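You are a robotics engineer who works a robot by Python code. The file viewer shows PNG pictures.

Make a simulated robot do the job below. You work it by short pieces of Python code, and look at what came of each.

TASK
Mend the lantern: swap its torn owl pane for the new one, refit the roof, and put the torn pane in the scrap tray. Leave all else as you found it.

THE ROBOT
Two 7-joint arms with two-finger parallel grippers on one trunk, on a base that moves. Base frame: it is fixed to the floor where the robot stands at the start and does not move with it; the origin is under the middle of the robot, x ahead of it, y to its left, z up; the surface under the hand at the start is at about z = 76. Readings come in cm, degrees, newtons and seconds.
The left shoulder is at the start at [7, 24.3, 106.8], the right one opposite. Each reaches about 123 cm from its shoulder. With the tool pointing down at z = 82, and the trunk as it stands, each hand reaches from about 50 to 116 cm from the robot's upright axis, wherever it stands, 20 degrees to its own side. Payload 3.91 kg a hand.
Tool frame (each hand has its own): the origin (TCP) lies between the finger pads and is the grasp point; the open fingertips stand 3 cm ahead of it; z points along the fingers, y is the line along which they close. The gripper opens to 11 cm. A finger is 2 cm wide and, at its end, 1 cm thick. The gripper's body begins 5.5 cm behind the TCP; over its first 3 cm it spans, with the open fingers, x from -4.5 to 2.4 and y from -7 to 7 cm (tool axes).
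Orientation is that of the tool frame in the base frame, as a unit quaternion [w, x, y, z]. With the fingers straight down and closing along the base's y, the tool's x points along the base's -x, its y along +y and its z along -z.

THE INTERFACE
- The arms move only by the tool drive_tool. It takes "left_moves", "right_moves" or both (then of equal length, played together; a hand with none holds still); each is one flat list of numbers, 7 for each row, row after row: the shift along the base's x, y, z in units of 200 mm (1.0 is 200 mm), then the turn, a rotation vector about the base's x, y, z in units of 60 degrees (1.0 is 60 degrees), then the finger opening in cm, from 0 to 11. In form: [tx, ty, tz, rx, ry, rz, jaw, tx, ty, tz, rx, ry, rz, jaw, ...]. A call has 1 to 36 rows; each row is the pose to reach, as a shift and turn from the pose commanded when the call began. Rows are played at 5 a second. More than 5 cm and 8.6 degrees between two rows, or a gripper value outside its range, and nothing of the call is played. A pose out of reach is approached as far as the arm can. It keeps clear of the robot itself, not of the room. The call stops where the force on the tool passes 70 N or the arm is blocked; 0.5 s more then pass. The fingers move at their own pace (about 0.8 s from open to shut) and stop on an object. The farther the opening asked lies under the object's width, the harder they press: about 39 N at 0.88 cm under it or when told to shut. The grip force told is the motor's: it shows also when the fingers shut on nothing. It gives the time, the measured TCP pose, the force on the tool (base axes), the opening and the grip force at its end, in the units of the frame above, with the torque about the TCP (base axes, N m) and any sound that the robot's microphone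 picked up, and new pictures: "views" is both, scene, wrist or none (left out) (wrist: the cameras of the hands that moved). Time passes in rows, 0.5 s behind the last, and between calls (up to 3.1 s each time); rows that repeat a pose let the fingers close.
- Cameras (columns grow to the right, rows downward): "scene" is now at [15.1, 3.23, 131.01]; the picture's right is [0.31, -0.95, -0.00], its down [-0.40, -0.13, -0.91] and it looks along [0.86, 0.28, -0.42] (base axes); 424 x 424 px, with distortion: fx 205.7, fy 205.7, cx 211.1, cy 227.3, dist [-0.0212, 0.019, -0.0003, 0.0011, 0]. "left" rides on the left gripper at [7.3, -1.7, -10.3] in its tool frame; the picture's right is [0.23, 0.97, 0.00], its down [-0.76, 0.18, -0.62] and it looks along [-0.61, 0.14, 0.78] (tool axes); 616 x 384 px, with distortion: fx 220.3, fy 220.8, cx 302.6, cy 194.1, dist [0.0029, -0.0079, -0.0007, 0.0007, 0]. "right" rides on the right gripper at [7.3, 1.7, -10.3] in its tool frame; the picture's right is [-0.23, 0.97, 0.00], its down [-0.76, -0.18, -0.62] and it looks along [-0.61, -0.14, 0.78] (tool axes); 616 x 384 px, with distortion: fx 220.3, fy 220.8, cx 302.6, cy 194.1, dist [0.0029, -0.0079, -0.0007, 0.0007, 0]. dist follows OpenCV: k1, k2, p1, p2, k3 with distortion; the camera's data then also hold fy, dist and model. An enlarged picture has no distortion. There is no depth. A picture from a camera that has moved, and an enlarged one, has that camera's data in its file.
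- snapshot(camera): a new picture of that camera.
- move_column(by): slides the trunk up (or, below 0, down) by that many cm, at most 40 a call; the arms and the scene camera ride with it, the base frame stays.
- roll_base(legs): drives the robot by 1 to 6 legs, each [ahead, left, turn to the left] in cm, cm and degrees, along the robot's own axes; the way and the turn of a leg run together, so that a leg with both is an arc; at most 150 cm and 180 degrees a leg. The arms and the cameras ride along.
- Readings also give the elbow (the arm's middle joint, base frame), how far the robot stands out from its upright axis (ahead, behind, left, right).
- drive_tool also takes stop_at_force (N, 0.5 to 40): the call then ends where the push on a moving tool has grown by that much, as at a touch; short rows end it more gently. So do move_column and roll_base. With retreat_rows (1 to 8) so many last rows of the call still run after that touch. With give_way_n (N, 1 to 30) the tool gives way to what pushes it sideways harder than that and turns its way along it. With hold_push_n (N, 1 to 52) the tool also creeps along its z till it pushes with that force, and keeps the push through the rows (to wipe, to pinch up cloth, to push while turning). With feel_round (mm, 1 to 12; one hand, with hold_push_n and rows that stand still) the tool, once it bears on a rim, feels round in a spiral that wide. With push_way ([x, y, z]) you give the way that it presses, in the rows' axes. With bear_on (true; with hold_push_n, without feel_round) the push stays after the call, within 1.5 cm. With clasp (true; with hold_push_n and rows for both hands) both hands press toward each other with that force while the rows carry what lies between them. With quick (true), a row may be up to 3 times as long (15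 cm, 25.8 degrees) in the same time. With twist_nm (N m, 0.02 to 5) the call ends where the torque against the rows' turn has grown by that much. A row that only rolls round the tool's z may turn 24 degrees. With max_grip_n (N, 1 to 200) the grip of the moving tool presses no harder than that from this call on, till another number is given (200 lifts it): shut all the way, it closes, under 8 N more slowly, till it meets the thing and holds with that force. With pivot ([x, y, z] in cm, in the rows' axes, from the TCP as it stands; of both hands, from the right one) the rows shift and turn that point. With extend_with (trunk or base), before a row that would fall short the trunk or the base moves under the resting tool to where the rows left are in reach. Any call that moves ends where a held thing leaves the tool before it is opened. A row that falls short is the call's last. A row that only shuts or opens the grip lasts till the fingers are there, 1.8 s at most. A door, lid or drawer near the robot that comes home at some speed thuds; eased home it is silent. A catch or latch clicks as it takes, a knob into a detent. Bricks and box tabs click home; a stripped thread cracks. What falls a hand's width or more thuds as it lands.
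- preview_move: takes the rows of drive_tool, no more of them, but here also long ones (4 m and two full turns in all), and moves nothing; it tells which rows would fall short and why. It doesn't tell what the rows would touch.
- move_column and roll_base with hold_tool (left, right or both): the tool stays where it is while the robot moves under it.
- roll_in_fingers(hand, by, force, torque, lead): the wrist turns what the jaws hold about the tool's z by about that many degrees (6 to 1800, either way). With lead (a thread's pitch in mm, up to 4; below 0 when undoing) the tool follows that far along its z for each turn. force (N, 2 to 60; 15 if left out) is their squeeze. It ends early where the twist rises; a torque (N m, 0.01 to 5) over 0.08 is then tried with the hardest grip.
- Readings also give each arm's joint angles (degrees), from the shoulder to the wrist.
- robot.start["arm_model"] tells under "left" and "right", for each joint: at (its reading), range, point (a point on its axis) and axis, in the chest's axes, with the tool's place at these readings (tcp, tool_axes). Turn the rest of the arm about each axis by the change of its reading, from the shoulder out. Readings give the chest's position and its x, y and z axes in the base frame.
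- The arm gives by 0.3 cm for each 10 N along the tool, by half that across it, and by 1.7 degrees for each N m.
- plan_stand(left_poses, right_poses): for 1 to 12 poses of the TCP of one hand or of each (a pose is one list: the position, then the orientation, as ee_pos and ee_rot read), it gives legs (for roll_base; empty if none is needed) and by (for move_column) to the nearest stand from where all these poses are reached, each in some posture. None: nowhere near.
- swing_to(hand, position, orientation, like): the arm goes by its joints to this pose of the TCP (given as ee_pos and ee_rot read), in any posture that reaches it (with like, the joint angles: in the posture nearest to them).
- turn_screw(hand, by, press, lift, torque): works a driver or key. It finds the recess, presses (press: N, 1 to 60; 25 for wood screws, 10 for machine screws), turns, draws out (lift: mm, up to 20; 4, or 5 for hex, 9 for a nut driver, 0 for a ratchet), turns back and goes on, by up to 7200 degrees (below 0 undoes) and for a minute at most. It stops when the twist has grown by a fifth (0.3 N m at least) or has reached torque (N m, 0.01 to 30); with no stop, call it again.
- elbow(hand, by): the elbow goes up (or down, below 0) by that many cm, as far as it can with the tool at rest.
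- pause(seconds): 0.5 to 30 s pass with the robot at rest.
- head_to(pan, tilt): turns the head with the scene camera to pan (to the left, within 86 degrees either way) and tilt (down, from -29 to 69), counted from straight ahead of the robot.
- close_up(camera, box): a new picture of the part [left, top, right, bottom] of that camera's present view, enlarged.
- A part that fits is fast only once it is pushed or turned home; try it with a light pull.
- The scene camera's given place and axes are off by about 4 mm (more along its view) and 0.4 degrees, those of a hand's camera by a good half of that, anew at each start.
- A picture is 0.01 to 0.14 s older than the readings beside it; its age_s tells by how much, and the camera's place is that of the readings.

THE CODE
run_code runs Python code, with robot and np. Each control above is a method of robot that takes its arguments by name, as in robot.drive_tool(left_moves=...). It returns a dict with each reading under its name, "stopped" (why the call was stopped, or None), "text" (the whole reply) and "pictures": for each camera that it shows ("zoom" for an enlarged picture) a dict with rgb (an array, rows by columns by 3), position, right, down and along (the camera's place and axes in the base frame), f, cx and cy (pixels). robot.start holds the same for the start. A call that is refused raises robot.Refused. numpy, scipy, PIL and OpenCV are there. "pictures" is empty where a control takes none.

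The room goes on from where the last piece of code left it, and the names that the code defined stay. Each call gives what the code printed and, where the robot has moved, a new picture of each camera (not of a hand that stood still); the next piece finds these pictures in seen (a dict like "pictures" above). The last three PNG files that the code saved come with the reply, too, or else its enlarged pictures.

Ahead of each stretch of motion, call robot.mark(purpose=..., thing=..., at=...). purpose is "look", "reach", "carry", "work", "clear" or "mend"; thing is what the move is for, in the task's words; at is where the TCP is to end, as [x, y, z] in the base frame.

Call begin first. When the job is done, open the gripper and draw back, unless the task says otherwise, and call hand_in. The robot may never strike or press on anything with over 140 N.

Request:
begin()

```text
The code runs in /workdir/runs/start0.
time: 0.0
left_ee_pos: [72.02, 52.36, 101.74]
left_ee_rot: [-0.001, 0.0, 1.0, -0.001]
left_wrist_force: [0.6, -0.1, -0.2]
left_ft_torque: [0.0, -0.04, 0.0]
left_width: 11.0
left_grasp_force: 0.1
left_joint angles: [68.1, 66.1, -45.4, 102.2, 85.7, -115.3, 31.6]
left_elbow: [30.49, 72.63, 100.0]
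right_ee_pos: [73.12, -11.01, 102.69]
right_ee_rot: [-0.001, 0.0, 1.0, 0.0]
right_wrist_force: [-0.3, 1.5, 0.0]
right_ft_torque: [-0.01, 0.01, 0.02]
right_width: 11.0
right_grasp_force: 0.1
right_joint angles: [81.6, 35.2, -61.8, 106.8, -90.5, 114.1, -110.3]
right_elbow: [52.71, -52.52, 102.12]
trunk travel left (down, up): [-51.3, 42.7]
robot x, y, heading: [0.18, 0.1, 0.1]
stands out: [79.0, 27.0, 82.2, 61.8]
chest position: [0.96, 0.23, 106.77]
chest axes: [[1.0, 0.0, -0.0094], [0.0, 1.0, -0.0024], [0.0094, 0.0024, 1.0]]
head pan, tilt: [18.2, 24.4]
at 0 s; pictures: scene, right, left
```

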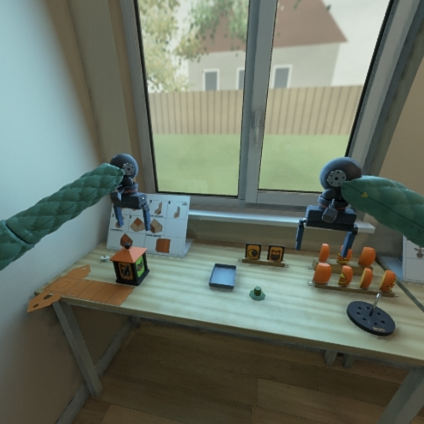

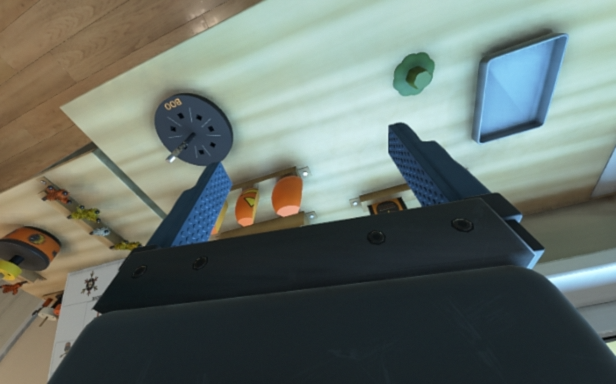

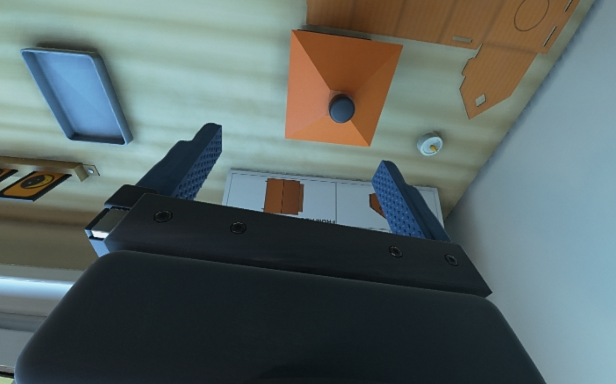

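```python
from PIL import Image
import cv2
print(robot.start.keys())
for k,v in robot.start['pictures'].items():
    print(k, {a:b for a,b in v.items() if a!='rgb'})
def cu(cam, box, name):
    r = robot.close_up(camera=cam, box=box)
    p = r['pictures']['zoom']
    Image.fromarray(p['rgb']).save(name)
    print(name, p['rgb'].shape, {a:b for a,b in p.items() if a!='rgb'})
    return p
z1=cu('scene',[95,225,165,295],'a.png')
z2=cu('scene',[230,225,300,295],'b.png')
z3=cu('scene',[100,180,200,280],'c.png')
```

```text
dict_keys(['stopped', 'text', 'time', 'left_ee_pos', 'left_ee_rot', 'left_wrist_force', 'left_ft_torque', 'left_width', 'left_grasp_force', 'left_joint angles', 'left_elbow', 'right_ee_pos', 'right_ee_rot', 'right_wrist_force', 'right_ft_torque', 'right_width', 'right_grasp_force', 'right_joint angles', 'right_elbow', 'trunk travel left (down, up)', 'robot x, y, heading', 'stands out', 'chest position', 'chest axes', 'head pan, tilt', 'pictures', 'arm_model'])
scene {'position': array([ 15.1 ,   3.23, 131.01]), 'right': array([ 3.127e-01, -9.499e-01, -7.000e-04]), 'down': array([-0.4006, -0.1312, -0.9068]), 'along': array([ 0.8612,  0.2838, -0.4216]), 'f': 205.7, 'cx': 211.1, 'cy': 227.3, 'fy': 205.7, 'dist': array([-0.0212,  0.019 , -0.0003,  0.0011,  0.    ]), 'model': 'radial', 'age_s': 0.084}
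right {'position': array([ 65.69,  -9.19, 112.96]), 'right': array([ 0.2281,  0.9737, -0.0012]), 'down': array([ 0.7613, -0.1775,  0.6237]), 'along': array([ 0.607 , -0.1431, -0.7817]), 'f': 220.3, 'cx': 302.6, 'cy': 194.1, 'fy': 220.8, 'dist': array([ 0.0029, -0.0079, -0.0007,  0.0007,  0.    ]), 'model': 'radial', 'age_s': 0.067}
left {'position': array([ 64.64,  50.71, 111.97]), 'right': array([-2.275e-01,  9.738e-01,  2.000e-04]), 'down': array([0.7629, 0.178 , 0.6215]), 'along': array([ 0.6052,  0.1416, -0.7834]), 'f': 220.3, 'cx': 302.6, 'cy': 194.1, 'fy': 220.8, 'dist': array([ 0.0029, -0.0079, -0.0007,  0.0007,  0.    ]), 'model': 'radial', 'age_s': 0.072}
a.png (424, 424, 3) {'position': array([ 15.1 ,   3.23, 131.01]), 'right': array([ 3.127e-01, -9.499e-01, -7.000e-04]), 'down': array([-0.4006, -0.1312, -0.9068]), 'along': array([ 0.8612,  0.2838, -0.4216]), 'f': 1232.0, 'cx': 700.7, 'cy': 14.6, 'age_s': 0.084}
b.png (424, 424, 3) {'position': array([ 15.1 ,   3.23, 131.01]), 'right': array([ 3.127e-01, -9.499e-01, -7.000e-04]), 'down': array([-0.4006, -0.1312, -0.9068]), 'along': array([ 0.8612,  0.2838, -0.4216]), 'f': 1239.6, 'cx': -113.6, 'cy': 14.0, 'age_s': 0.084}
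c.png (424, 424, 3) {'position': array([ 15.1 ,   3.23, 131.01]), 'right': array([ 3.127e-01, -9.499e-01, -7.000e-04]), 'down': array([-0.4006, -0.1312, -0.9068]), 'along': array([ 0.8612,  0.2838, -0.4216]), 'f': 865.3, 'cx': 470.7, 'cy': 200.3, 'age_s': 0.084}
at 0 s; pictures: a.png, b.png, c.png
```

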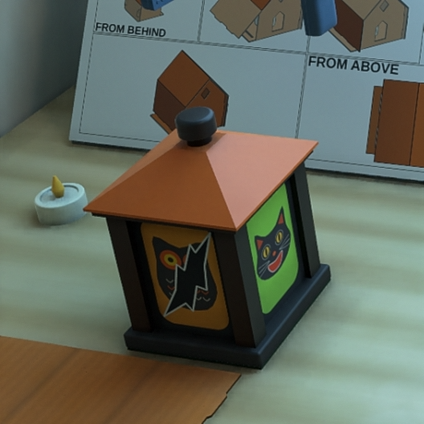

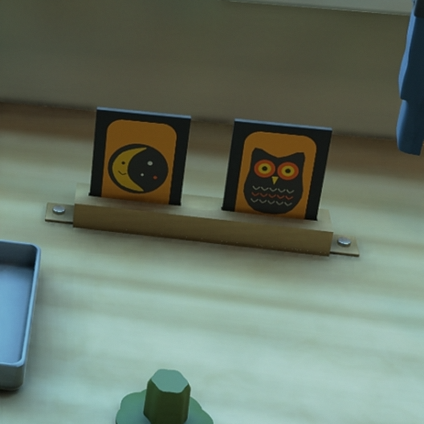

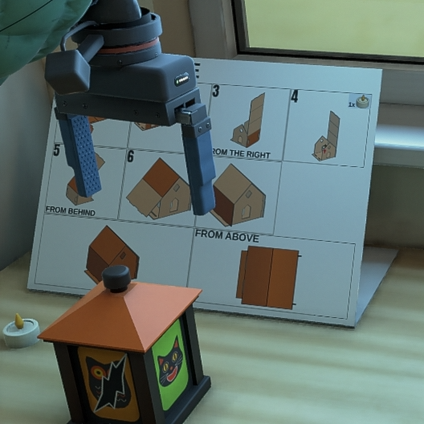

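```python
def ray(p,u,v):
    f=p['f']; fy=p.get('fy',f)
    if 'dist' in p:
        K=np.array([[f,0,p['cx']],[0,fy,p['cy']],[0,0,1.]])
        x,y=cv2.undistortPoints(np.array([[[u,v]]],float),K,np.array(p['dist'],float))[0,0]
    else:
        x=(u-p['cx'])/f; y=(v-p['cy'])/fy
    d=np.array(p['right'])*x+np.array(p['down'])*y+np.array(p['along'])
    return np.array(p['position'],float), d/np.linalg.norm(d)
def onz(p,u,v,z):
    o,d=ray(p,u,v); return o+d*(z-o[2])/d[2]
def tri(*obs):
    A=np.zeros((3,3));b=np.zeros(3);rs=[]
    for p,u,v in obs:
        o,d=ray(p,u,v);M=np.eye(3)-np.outer(d,d);A+=M;b+=M@o;rs.append((o,M))
    X=np.linalg.solve(A,b)
    return X,[round(float(np.linalg.norm(M@(X-o))),2) for o,M in rs]
def proj(p,X):
    X=np.atleast_2d(np.array(X,float))-np.array(p['position'])
    c=np.stack([X@p['right'],X@p['down'],X@p['along']],1)
    f=p['f']; fy=p.get('fy',f)
    K=np.array([[f,0,p['cx']],[0,fy,p['cy']],[0,0,1.]])
    uv,_=cv2.projectPoints(c,np.zeros(3),np.zeros(3),K,np.array(p.get('dist',np.zeros(5)),float))
    return uv[:,0,:]
def cu(cam, box, name, sc=2, gam=None):
    r = robot.close_up(camera=cam, box=box)
    p = r['pictures']['zoom']
    save(p,name,sc,gam)
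    return p
def save(p,name,sc=2,gam=None,pts=None):
    a=p['rgb']
    if gam: a=(255*(a/255.)**gam).astype(np.uint8)
    a=cv2.resize(a,None,fx=sc,fy=sc,interpolation=cv2.INTER_CUBIC)
    if pts is not None:
        for u,v in proj(p,pts):
            cv2.drawMarker(a,(int(round((u+.5)*sc-.5)),int(round((v+.5)*sc-.5))),(255,0,255),cv2.MARKER_CROSS,10,1)
    Image.fromarray(a).save(name)
np.set_printoptions(precision=2,suppress=True)
zs=cu('scene',[104,235,160,291],'a.png',2,0.6)
zl=cu('left',[250,10,458,160],'b.png',2,0.7)
print(zl['rgb'].shape)
zw=cu('scene',[20,190,424,400],'c.png',3)
print(zw['rgb'].shape)
```

```text
(385, 616, 3)
(424, 424, 3)
at 0 s; pictures: a.png, b.png, c.png
```

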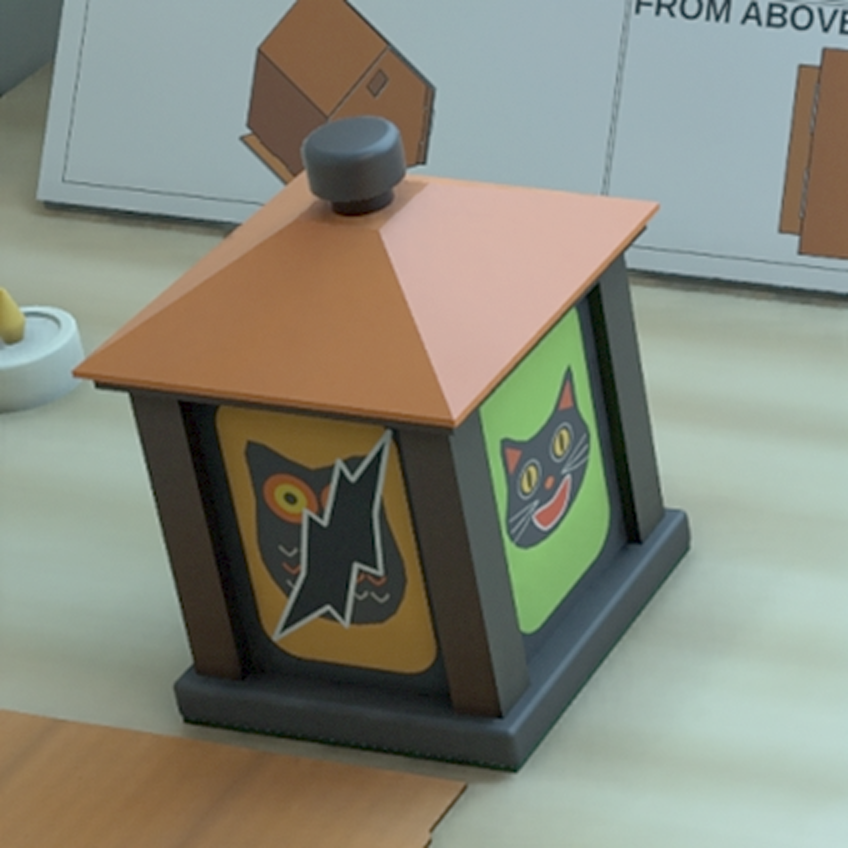

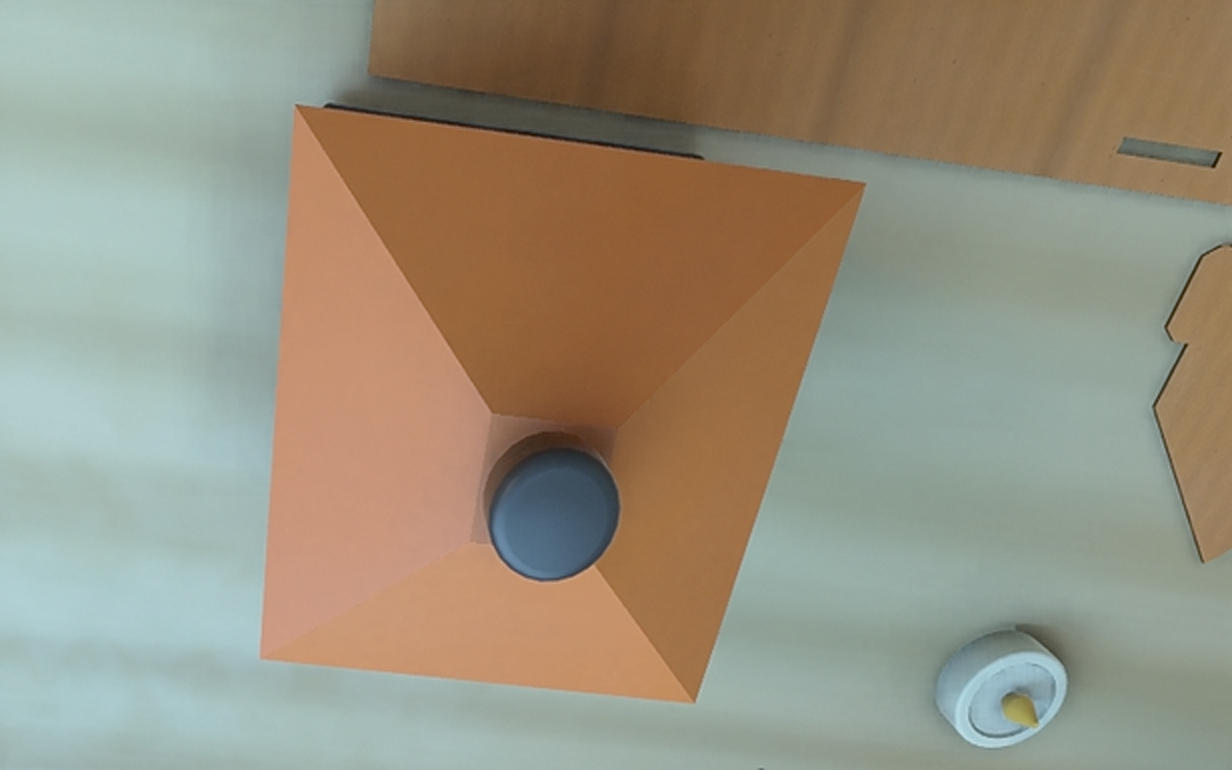

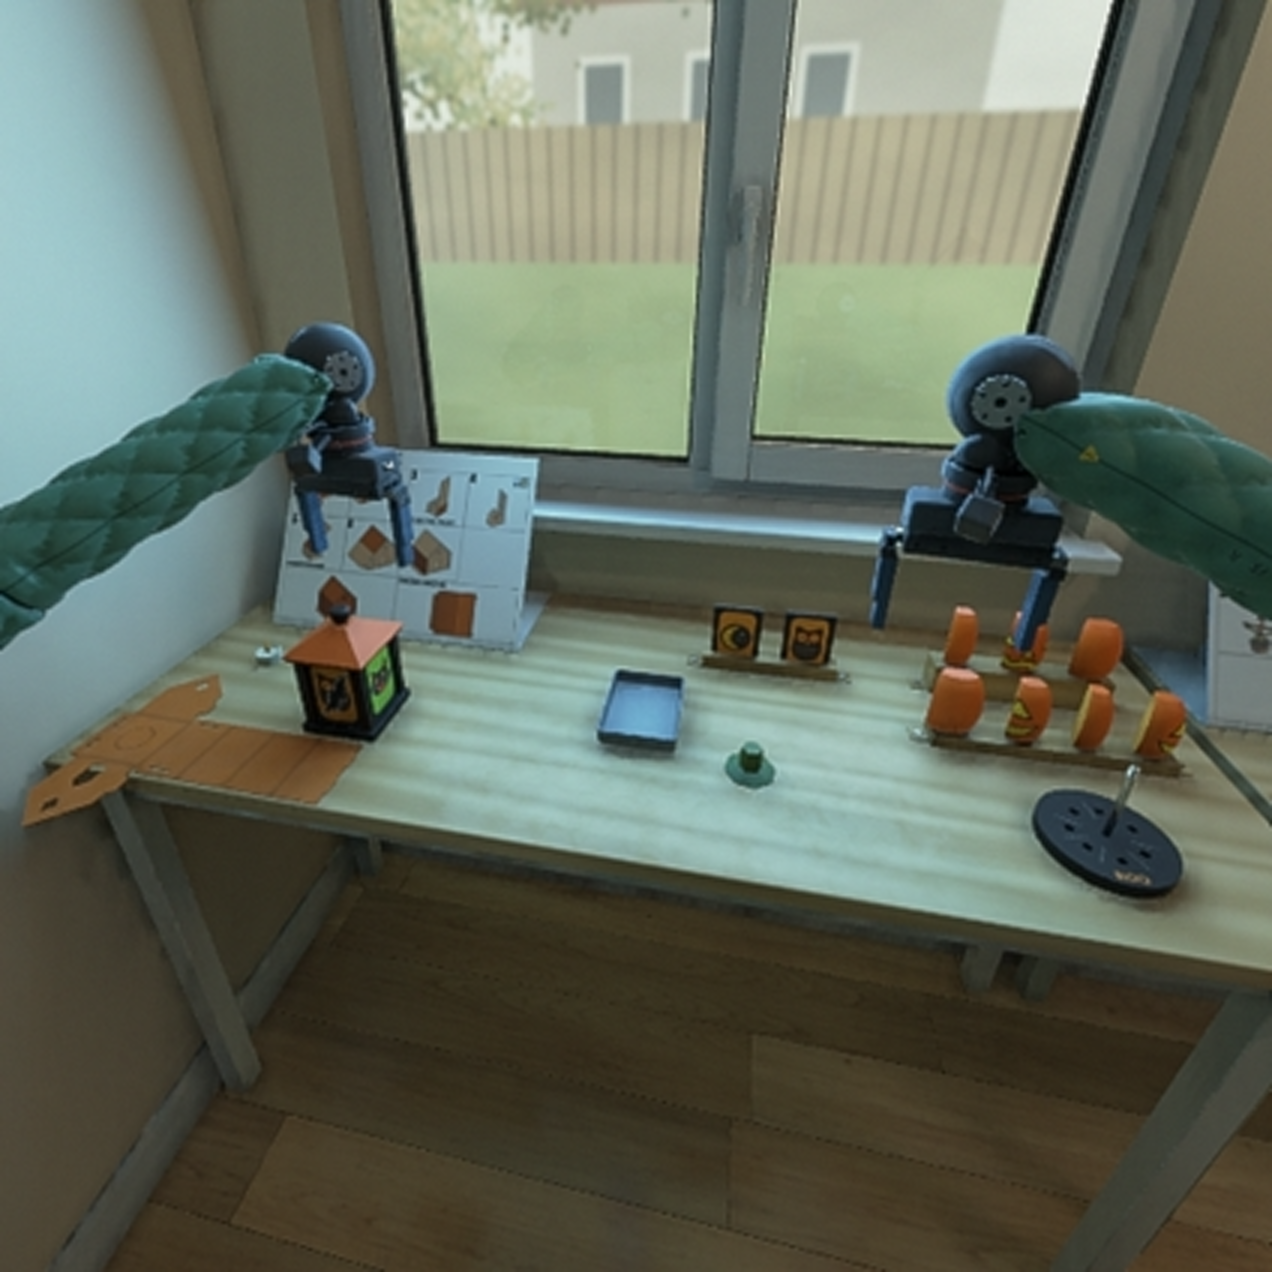

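```python
def P(p,U,V,sc=2): return (p,(U+.5)/sc-.5,(V+.5)/sc-.5)
for n,a,b in [('nr',(455,422),(296,104)),('nl',(74,372),(865,184)),('fr',(659,204),(261,657)),('topnr',(379,229),(493,413)),('knob',(352,137),(555,516)),('basenr',(517,736),(326,104)),('card',(467,785),(369,73))]:
    print(n,tri(P(zs,*a),P(zl,*b)))
for z in (85.5,86,86.5,87):
    c=np.array([onz(*P(zl,*b),z) for b in [(296,104),(865,184),(696,702),(261,657)]])
    print(z,c.mean(0),[round(np.linalg.norm(c[i]-c[(i+1)%4]),2) for i in range(4)],[round(np.degrees(np.arctan2(*(c[(i+1)%4]-c[i])[1::-1])),1) for i in range(4)])
for a in [(517,771),(183,722),(690,548)]: print(onz(*P(zs,*a),76))
zr=cu('scene',[234,226,294,286],'a.png',2,0.7)
zlr=cu('left',[0,110,160,210],'b.png',2,0.7)
zrr=cu('right',[320,150,448,230],'c.png',2,0.7)
```

```text
nr (array([65.66, 49.85, 87.46]), [0.12, 0.12])
nl (array([64.41, 60.09, 87.62]), [0.04, 0.04])
fr (array([75.96, 51.05, 87.5 ]), [0.18, 0.18])
topnr (array([69.14, 54.27, 90.11]), [0.12, 0.12])
knob (array([70.1 , 55.48, 92.06]), [0.13, 0.13])
basenr (array([65.95, 50.18, 77.4 ]), [0.21, 0.21])
card (array([65.06, 51.15, 76.28]), [0.12, 0.12])
85.5 [70.53 56.07 85.5 ] [np.float64(11.15), np.float64(11.11), np.float64(11.16), np.float64(11.14)] [np.float64(96.7), np.float64(6.9), np.float64(-83.2), np.float64(-173.1)]
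86 [70.42 55.97 86.  ] [np.float64(10.94), np.float64(10.9), np.float64(10.95), np.float64(10.93)] [np.float64(96.7), np.float64(6.9), np.float64(-83.2), np.float64(-173.1)]
86.5 [70.31 55.87 86.5 ] [np.float64(10.73), np.float64(10.69), np.float64(10.74), np.float64(10.72)] [np.float64(96.7), np.float64(6.9), np.float64(-83.2), np.float64(-173.1)]
87 [70.2  55.77 87.  ] [np.float64(10.52), np.float64(10.48), np.float64(10.53), np.float64(10.51)] [np.float64(96.7), np.float64(6.9), np.float64(-83.2), np.float64(-173.1)]
[66.27 50.4  76.  ]
[65.11 60.1  76.  ]
[75.89 51.51 76.  ]
at 0 s; pictures: a.png, b.png, c.png
```

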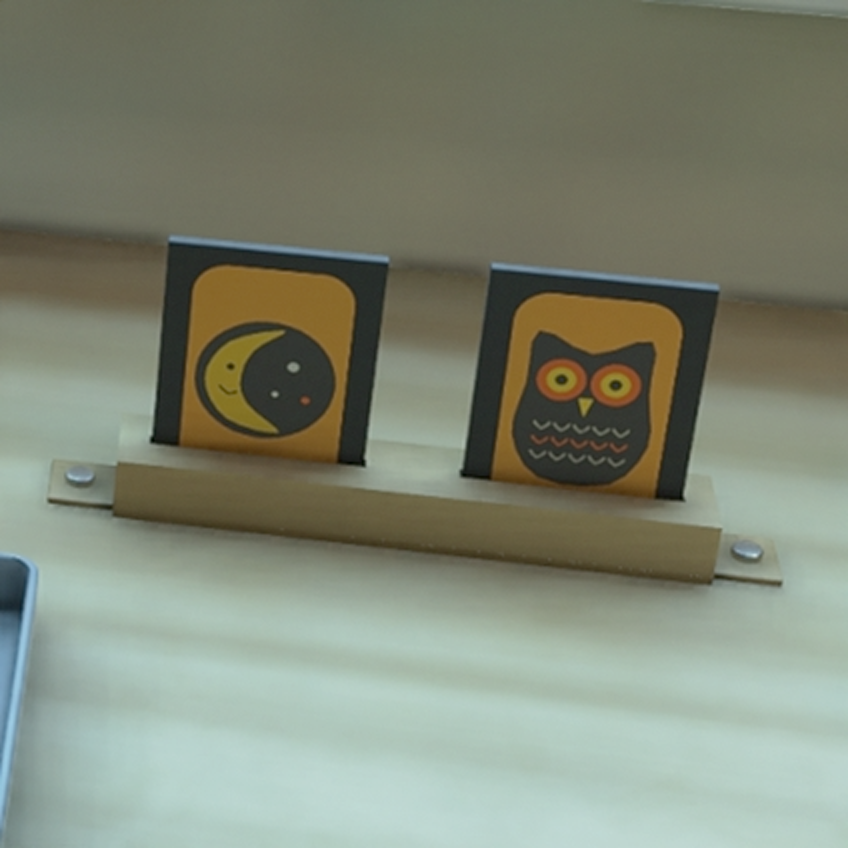

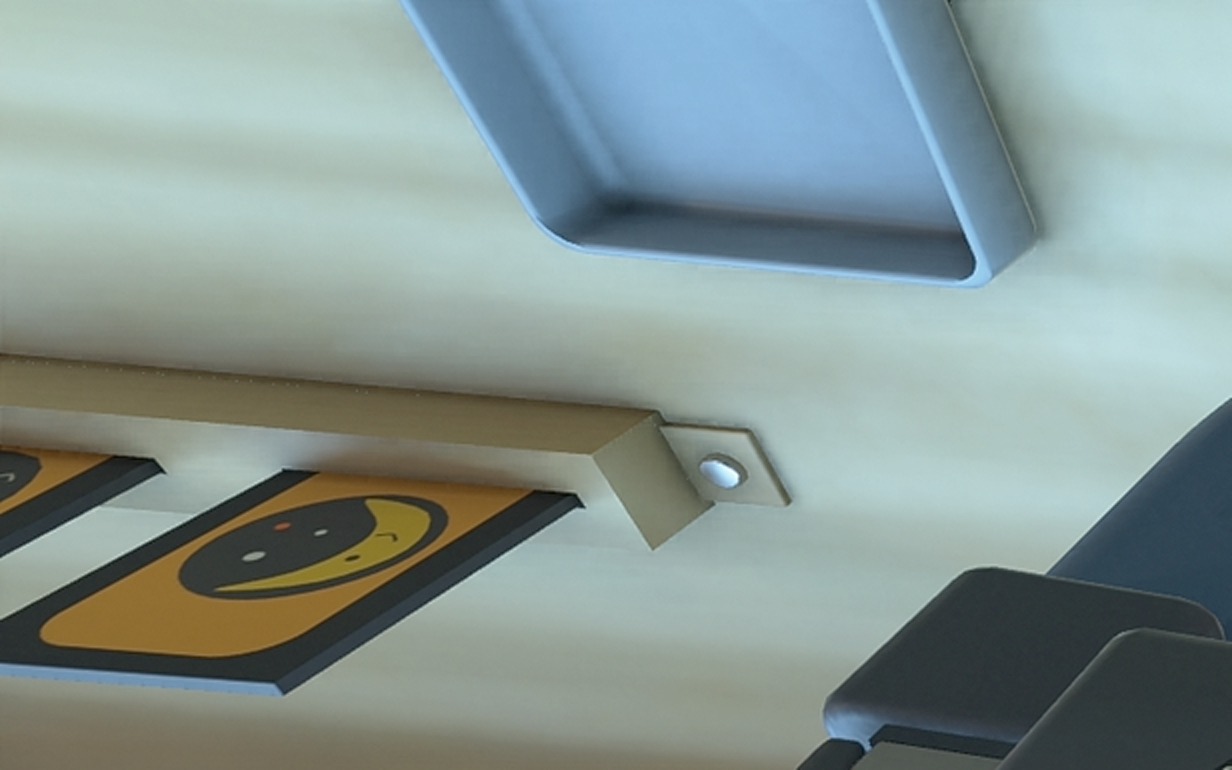

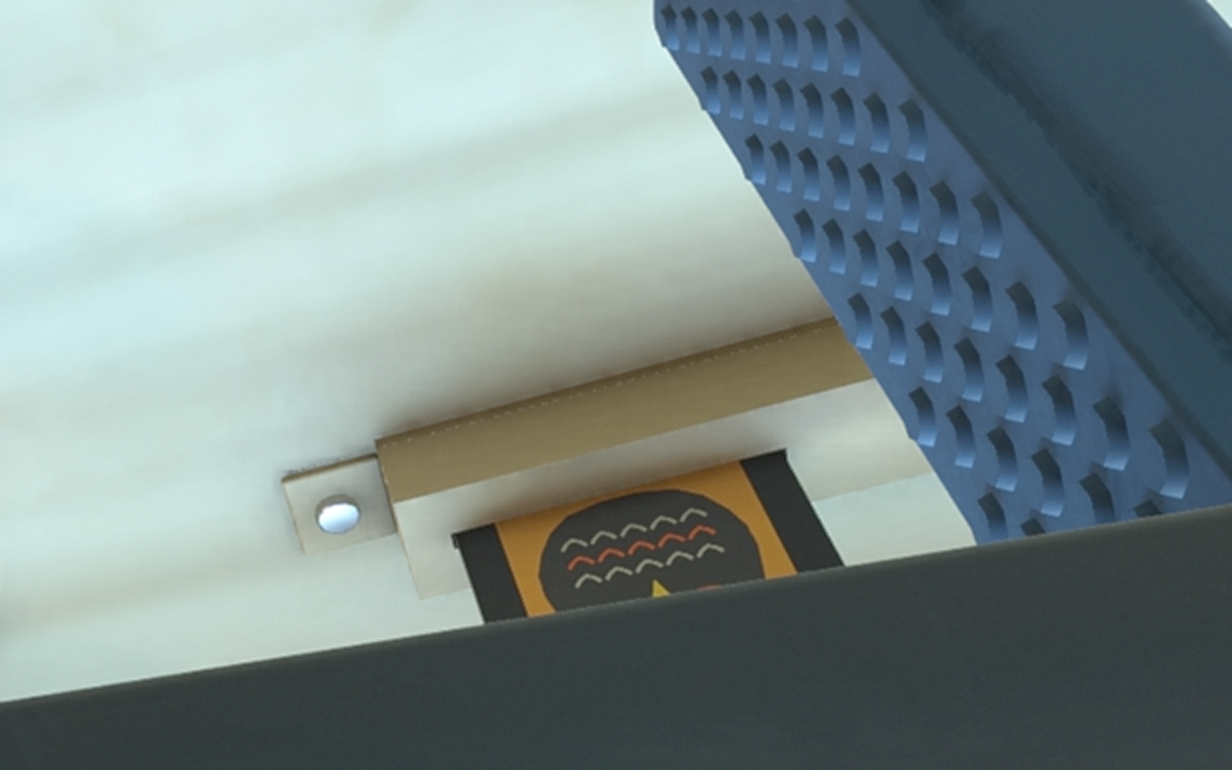

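```python
print('screwL',tri(P(zr,80,474),P(zlr,719,473)))
print('screwR',tri(P(zr,747,549),P(zrr,338,518)))
print('rackTopFrontL',tri(P(zr,118,463),P(zlr,593,456)))
print('rackBotFrontL',tri(P(zr,114,516),P(zlr,655,410)))
print('rackTopFrontR',tri(P(zr,721,528),P(zrr,393,503)))
print('rackBotFrontR',tri(P(zr,713,583),P(zrr,376,440)))
print('moon top L',tri(P(zr,169,243),P(zlr,276,683)))
print('owl slot L',tri(P(zr,461,476),P(zlr,157,459),P(zrr,785,450)))
print('owl slot R',tri(P(zr,685,500),P(zrr,453,534)))
print('beak',tri(P(zr,585,417),P(zrr,657,579)))
zt=cu('scene',[195,250,275,310],'a.png',2,0.8)
ztl=cu('left',[0,30,192,150],'b.png',2,0.8)
ztr=cu('right',[380,20,588,150],'c.png',2,0.8)
```

```text
screwL (array([96.31, 15.96, 76.33]), [0.21, 0.21])
screwR (array([99.74, -5.26, 75.95]), [0.03, 0.03])
rackTopFrontL (array([95.1 , 14.55, 77.85]), [0.19, 0.19])
rackBotFrontL (array([94.97, 14.54, 75.84]), [0.21, 0.21])
rackTopFrontR (array([97.97, -4.22, 77.7 ]), [0.02, 0.02])
rackBotFrontR (array([97.72, -4.23, 75.79]), [0.05, 0.05])
moon top L (array([96.32, 13.61, 85.56]), [0.19, 0.19])
owl slot L (array([97.8 ,  3.87, 77.97]), [0.11, 0.33, 0.25])
owl slot R (array([98.95, -3.06, 77.92]), [0.06, 0.06])
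beak (array([98.33,  0.39, 80.8 ]), [0.13, 0.13])
at 0 s; pictures: a.png, b.png, c.png
```

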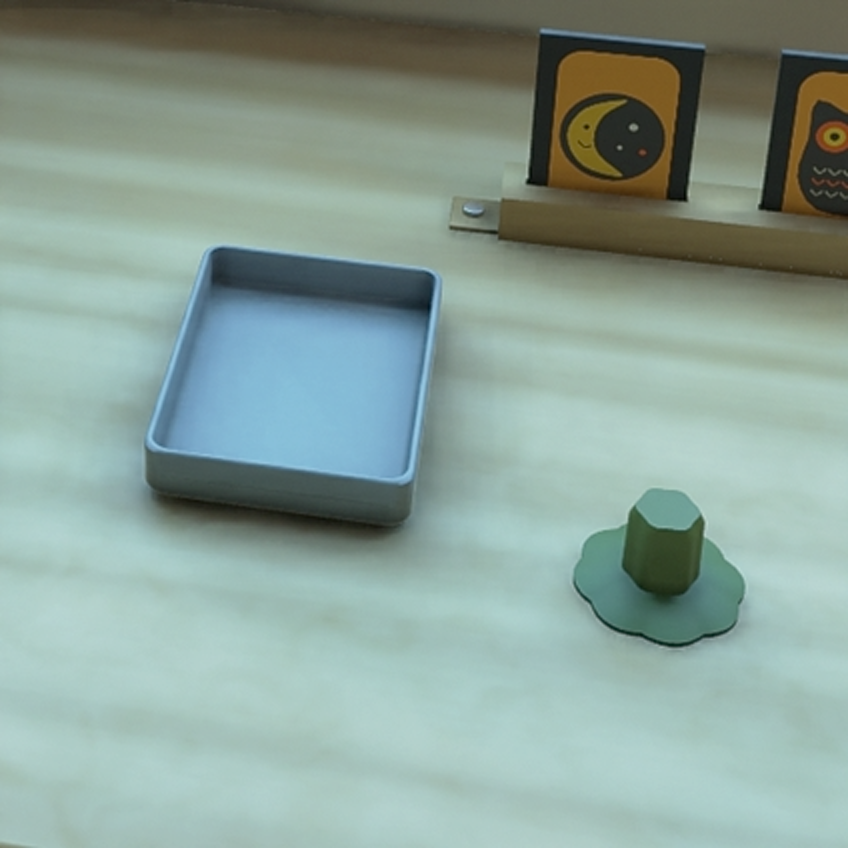

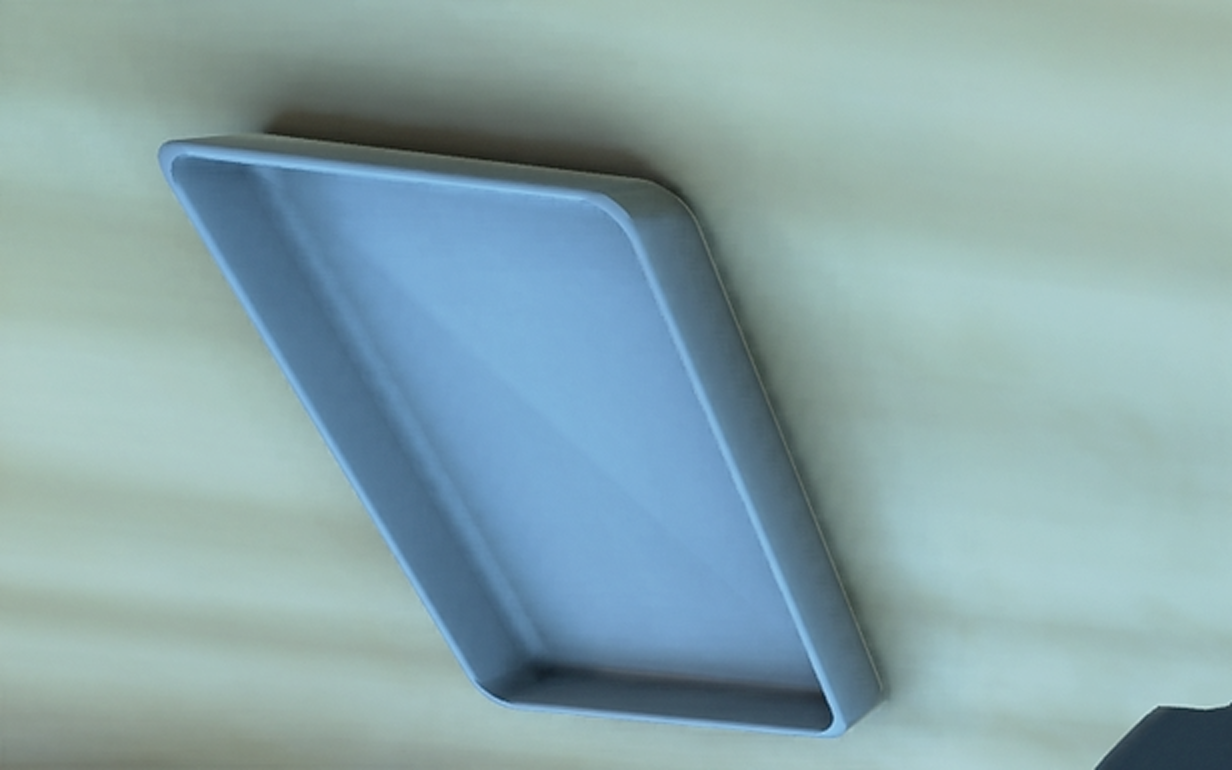

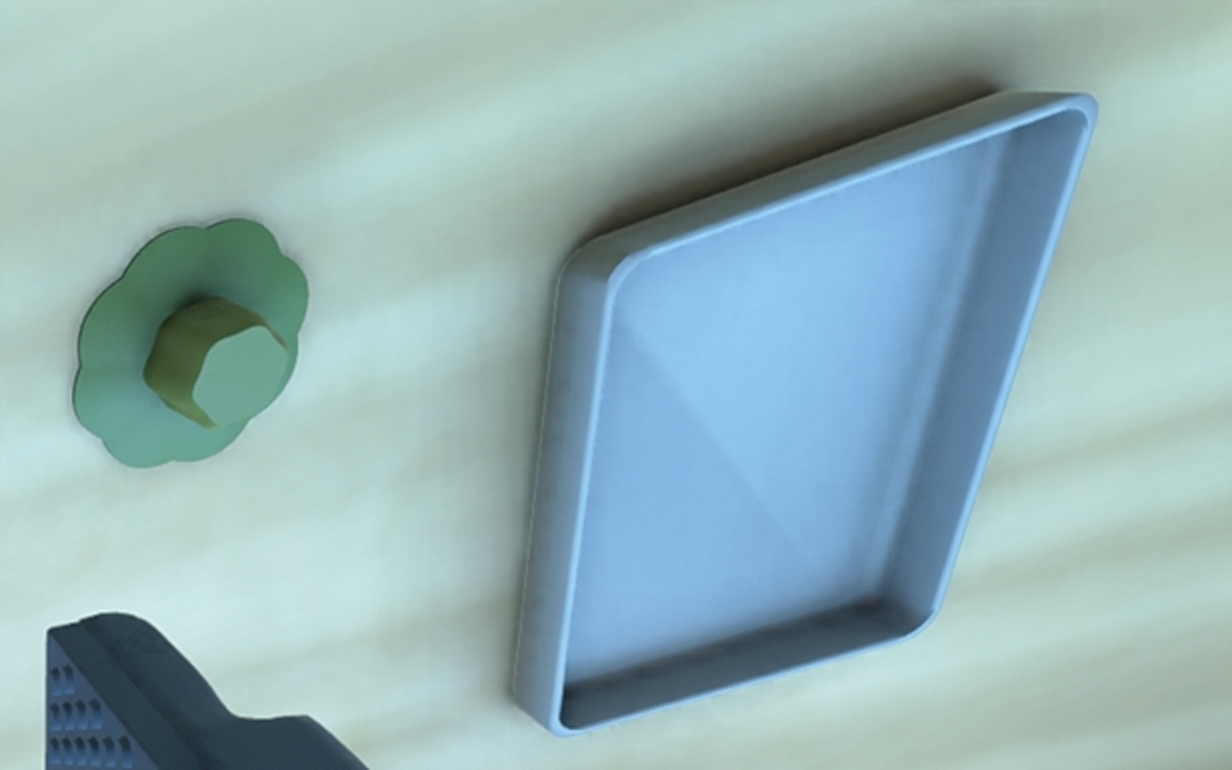

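```python
tray=[]
for n,a,b,c in [('nl',(149,445),(618,207),(1090,102)),('nr',(409,480),(168,153),(619,266)),('fr',(437,273),(491,697),(562,729)),('fl',(209,249),(836,730),(927,622))]:
    X,e=tri(P(zt,*a),P(ztl,*b),P(ztr,*c)); tray.append(X); print(n,X,e)
tray=np.array(tray); print(tray.mean(0),[np.linalg.norm(tray[i]-tray[(i+1)%4]) for i in range(4)])
def onplane(p,u,v,X0,n):
    o,d=ray(p,u,v); return o+d*((np.array(X0)-o)@n)/(d@n)
a=onz(*P(zr,118,463),77.8); b=onz(*P(zr,721,528),77.8); print(a,b,np.degrees(np.arctan2(*(a-b)[1::-1])))
a=onz(*P(zlr,593,456),77.8); b=onz(*P(zlr,0,406),77.8); print(a,b,np.degrees(np.arctan2(*(a-b)[1::-1])))
b=onz(*P(zrr,393,503),77.8); a=onz(*P(zrr,871,378),77.8); print(a,b,np.degrees(np.arctan2(*(a-b)[1::-1])))
n=np.array([np.cos(np.radians(8)),np.sin(np.radians(8)),0])
for uv in [(491,269),(719,291),(464,476),(684,499),(492,263),(719,284)]: print(onplane(*P(zr,*uv),[98.35,0.4,80],n))
for h in ('left','right'):
    print(h, robot.start['arm_model'][h])
```

```text
nl [74.83 23.98 78.09] [0.2, 0.19, 0.06]
nr [75.99 14.59 77.97] [0.28, 0.23, 0.1]
fr [88.67 16.23 78.07] [0.24, 0.27, 0.18]
fl [87.4  25.53 78.16] [0.1, 0.16, 0.13]
[81.72 20.08 78.07] [np.float64(9.466933565805942), np.float64(12.783418817729153), np.float64(9.385621709168655), np.float64(12.66102457516142)]
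[95.5  14.54 77.8 ] [97.8  -4.22 77.8 ] 96.99007441678218
[94.91 14.7  77.8 ] [96.61  1.13 77.8 ] 97.11896238212535
[96.69  5.7  77.8 ] [97.9  -4.22 77.8 ] 96.94842031622156
[97.88  3.75 85.73]
[98.83 -3.03 85.64]
[97.88  3.72 78.04]
[98.84 -3.07 77.97]
[97.88  3.74 85.94]
[98.83 -3.   85.89]
left {'at': [68.11, 66.12, -45.37, 102.15, 85.74, -115.25, 31.58], 'range': [[-66.0, 170.0], [-23.0, 147.0], [-147.0, 147.0], [2.0, 144.0], [-164.0, 164.0], [-115.0, 115.0], [-172.0, 172.0]], 'point': [[6.0, 15.33, 0.17], [6.0, 24.0, 0.19], [12.11, 38.84, -2.17], [29.59, 72.39, -6.12], [43.82, 67.9, 0.67], [69.73, 51.77, 15.54], [69.82, 51.79, 10.04]], 'axis': [[0.0, -1.0, -0.0024], [0.3641, -0.0022, 0.9314], [-0.377, -0.9147, 0.1452], [0.3392, -0.2823, -0.8974], [-0.7632, 0.4752, -0.4379], [-0.5233, -0.8521, -0.0125], [-0.0173, -0.0041, 0.9998]], 'slides': [False, False, False, False, False, False, False], 'tcp': [70.05, 51.84, -3.46], 'tool_axes': [[-0.9998, -0.0003, -0.0173], [-0.0003, 1.0, 0.0041], [0.0173, 0.0041, -0.9998]]}
right {'at': [81.61, 35.19, -61.77, 106.76, -90.51, 114.08, -110.35], 'range': [[-66.0, 170.0], [-23.0, 147.0], [-147.0, 147.0], [2.0, 144.0], [-164.0, 164.0], [-115.0, 115.0], [-172.0, 172.0]], 'point': [[6.0, -15.84, 0.09], [6.0, -24.5, 0.07], [19.13, -33.85, -1.76], [51.89, -52.98, -4.55], [60.33, -40.61, 2.13], [70.85, -11.6, 16.27], [70.95, -11.58, 10.77]], 'axis': [[0.0, -1.0, -0.0024], [-0.1366, 0.0023, -0.9906], [0.8096, -0.576, -0.113], [-0.1497, -0.3887, 0.9091], [0.31, 0.8546, 0.4165], [-0.9375, 0.3477, -0.0156], [0.0178, 0.0034, -0.9998]], 'slides': [False, False, False, False, False, False, False], 'tcp': [71.19, -11.53, -2.73], 'tool_axes': [[-0.9998, 0.0, -0.0178], [-0.0001, 1.0, 0.0034], [0.0178, 0.0034, -0.9998]]}
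at 0 s; pictures: none, as the robot has not moved
```

```python
from scipy.spatial.transform import Rotation as Rot, Slerp
S=robot.start['pictures']
print('table left edge',onz(S['left'],590,2,76),onz(S['left'],447,218,76))
print('board bottom',onz(S['left'],229,169,76),onz(S['left'],437,188,76))
print('scene: table corner',onz(*P(zw,48,762,3),76),onz(*P(zw,258,607,3),76), 'front edge',onz(*P(zw,1270,965,3),76),onz(*P(zw,330,805,3),76))
print('floor/wall',onz(*P(zw,85,1270,3),0),onz(*P(zw,355,880,3),0))
def Rdown(yaw,pitch=0,head=6.9):
    # tool down, turned by yaw about z; then swung by pitch so that the fingers point toward heading 'head'
    R=Rot.from_euler('z',yaw,degrees=True)*Rot.from_quat([0,1,0,0])
    ax=np.array([np.sin(np.radians(head)),-np.cos(np.radians(head)),0])
    return Rot.from_rotvec(ax*np.radians(pitch))*R
def q2R(q): return Rot.from_quat([q[1],q[2],q[3],q[0]])
cmd={h:[np.array(robot.start[h+'_ee_pos'],float),q2R(robot.start[h+'_ee_rot']),11.0] for h in ('left','right')}
def row(h,p,R,j):
    return list((np.array(p)-cmd[h][0])/20)+list(np.degrees((R*cmd[h][1].inv()).as_rotvec())/60)+[float(j)]
def prev(h,poses):
    m=sum([row(h,p,R,3) for p,R in poses],[])
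    r=robot.preview_move(**{h+'_moves':[float(x) for x in m]}); print(r['text']); return r
r=prev('right',[([66,55,100],Rdown(-83.1)),([66,55,88],Rdown(-83.1)),([66,55,100],Rdown(-83.1)),([77,19.5,84],Rdown(-83.1,55)),([85,10,95],Rdown(-83.1,20)),([98.3,.4,95],Rdown(-83.1)),([98.3,.4,87],Rdown(-83.1)),([98.3,.4,95],Rdown(-83.1)),([66,55,100],Rdown(-83.1))])
r=prev('left',[([70.1,55.5,93.5],Rdown(6.9)),([70.1,55.5,100],Rdown(6.9)),([50,62,100],Rdown(6.9))])
print(r.keys())
```

```text
table left edge [53.97 85.64 76.  ] [91.72 90.84 76.  ]
board bottom [89.68 42.12 76.  ] [84.67 83.52 76.  ]
scene: table corner [51.19 85.67 76.  ] [89.29 91.08 76.  ] front edge [ 66.55 -39.66  76.  ] [56.2 48.9 76. ]
floor/wall [30.57 86.58  0.  ] [96.04 91.11  0.  ]
right hand would fall short: row 1, 2, 3, 4, 9 (row 1: the arm would meet the other arm; short by 9.9 cm and 13.0 degrees; no clear posture reaches the last pose from here; it does with the base 0.0 cm ahead and 10.0 to the left; with extend_with the robot looks for a place from which the rows are in reach)
every row is in reach
dict_keys(['stopped', 'text', 'every row is in reach', 'pictures'])
at 0 s; pictures: scene
```

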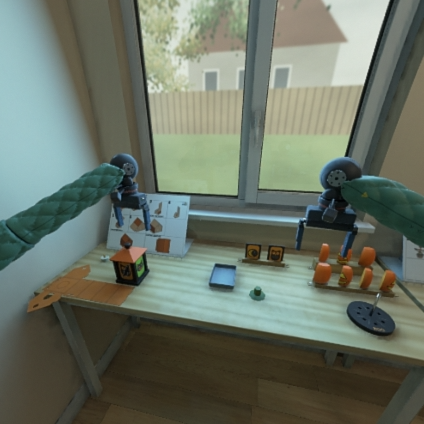

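```python
zwall=cu('scene',[20,300,144,424],'a.png',2,0.5)
zwall2=cu('left',[400,0,616,240],'b.png',2,0.7)
zb=cu('scene',[90,140,210,260],'c.png',2,0.7)
r=robot.plan_stand(right_poses=[[66,55,100]+[float(x) for x in np.roll(Rdown(-83.1).as_quat(),1)],[66,55,88]+[float(x) for x in np.roll(Rdown(-83.1).as_quat(),1)]])
print(r['text'])
```

```text
legs: [[7.5, 15.0, 0.0]]
by: 0.0
at 0 s; pictures: scene, a.png, b.png, c.png
```

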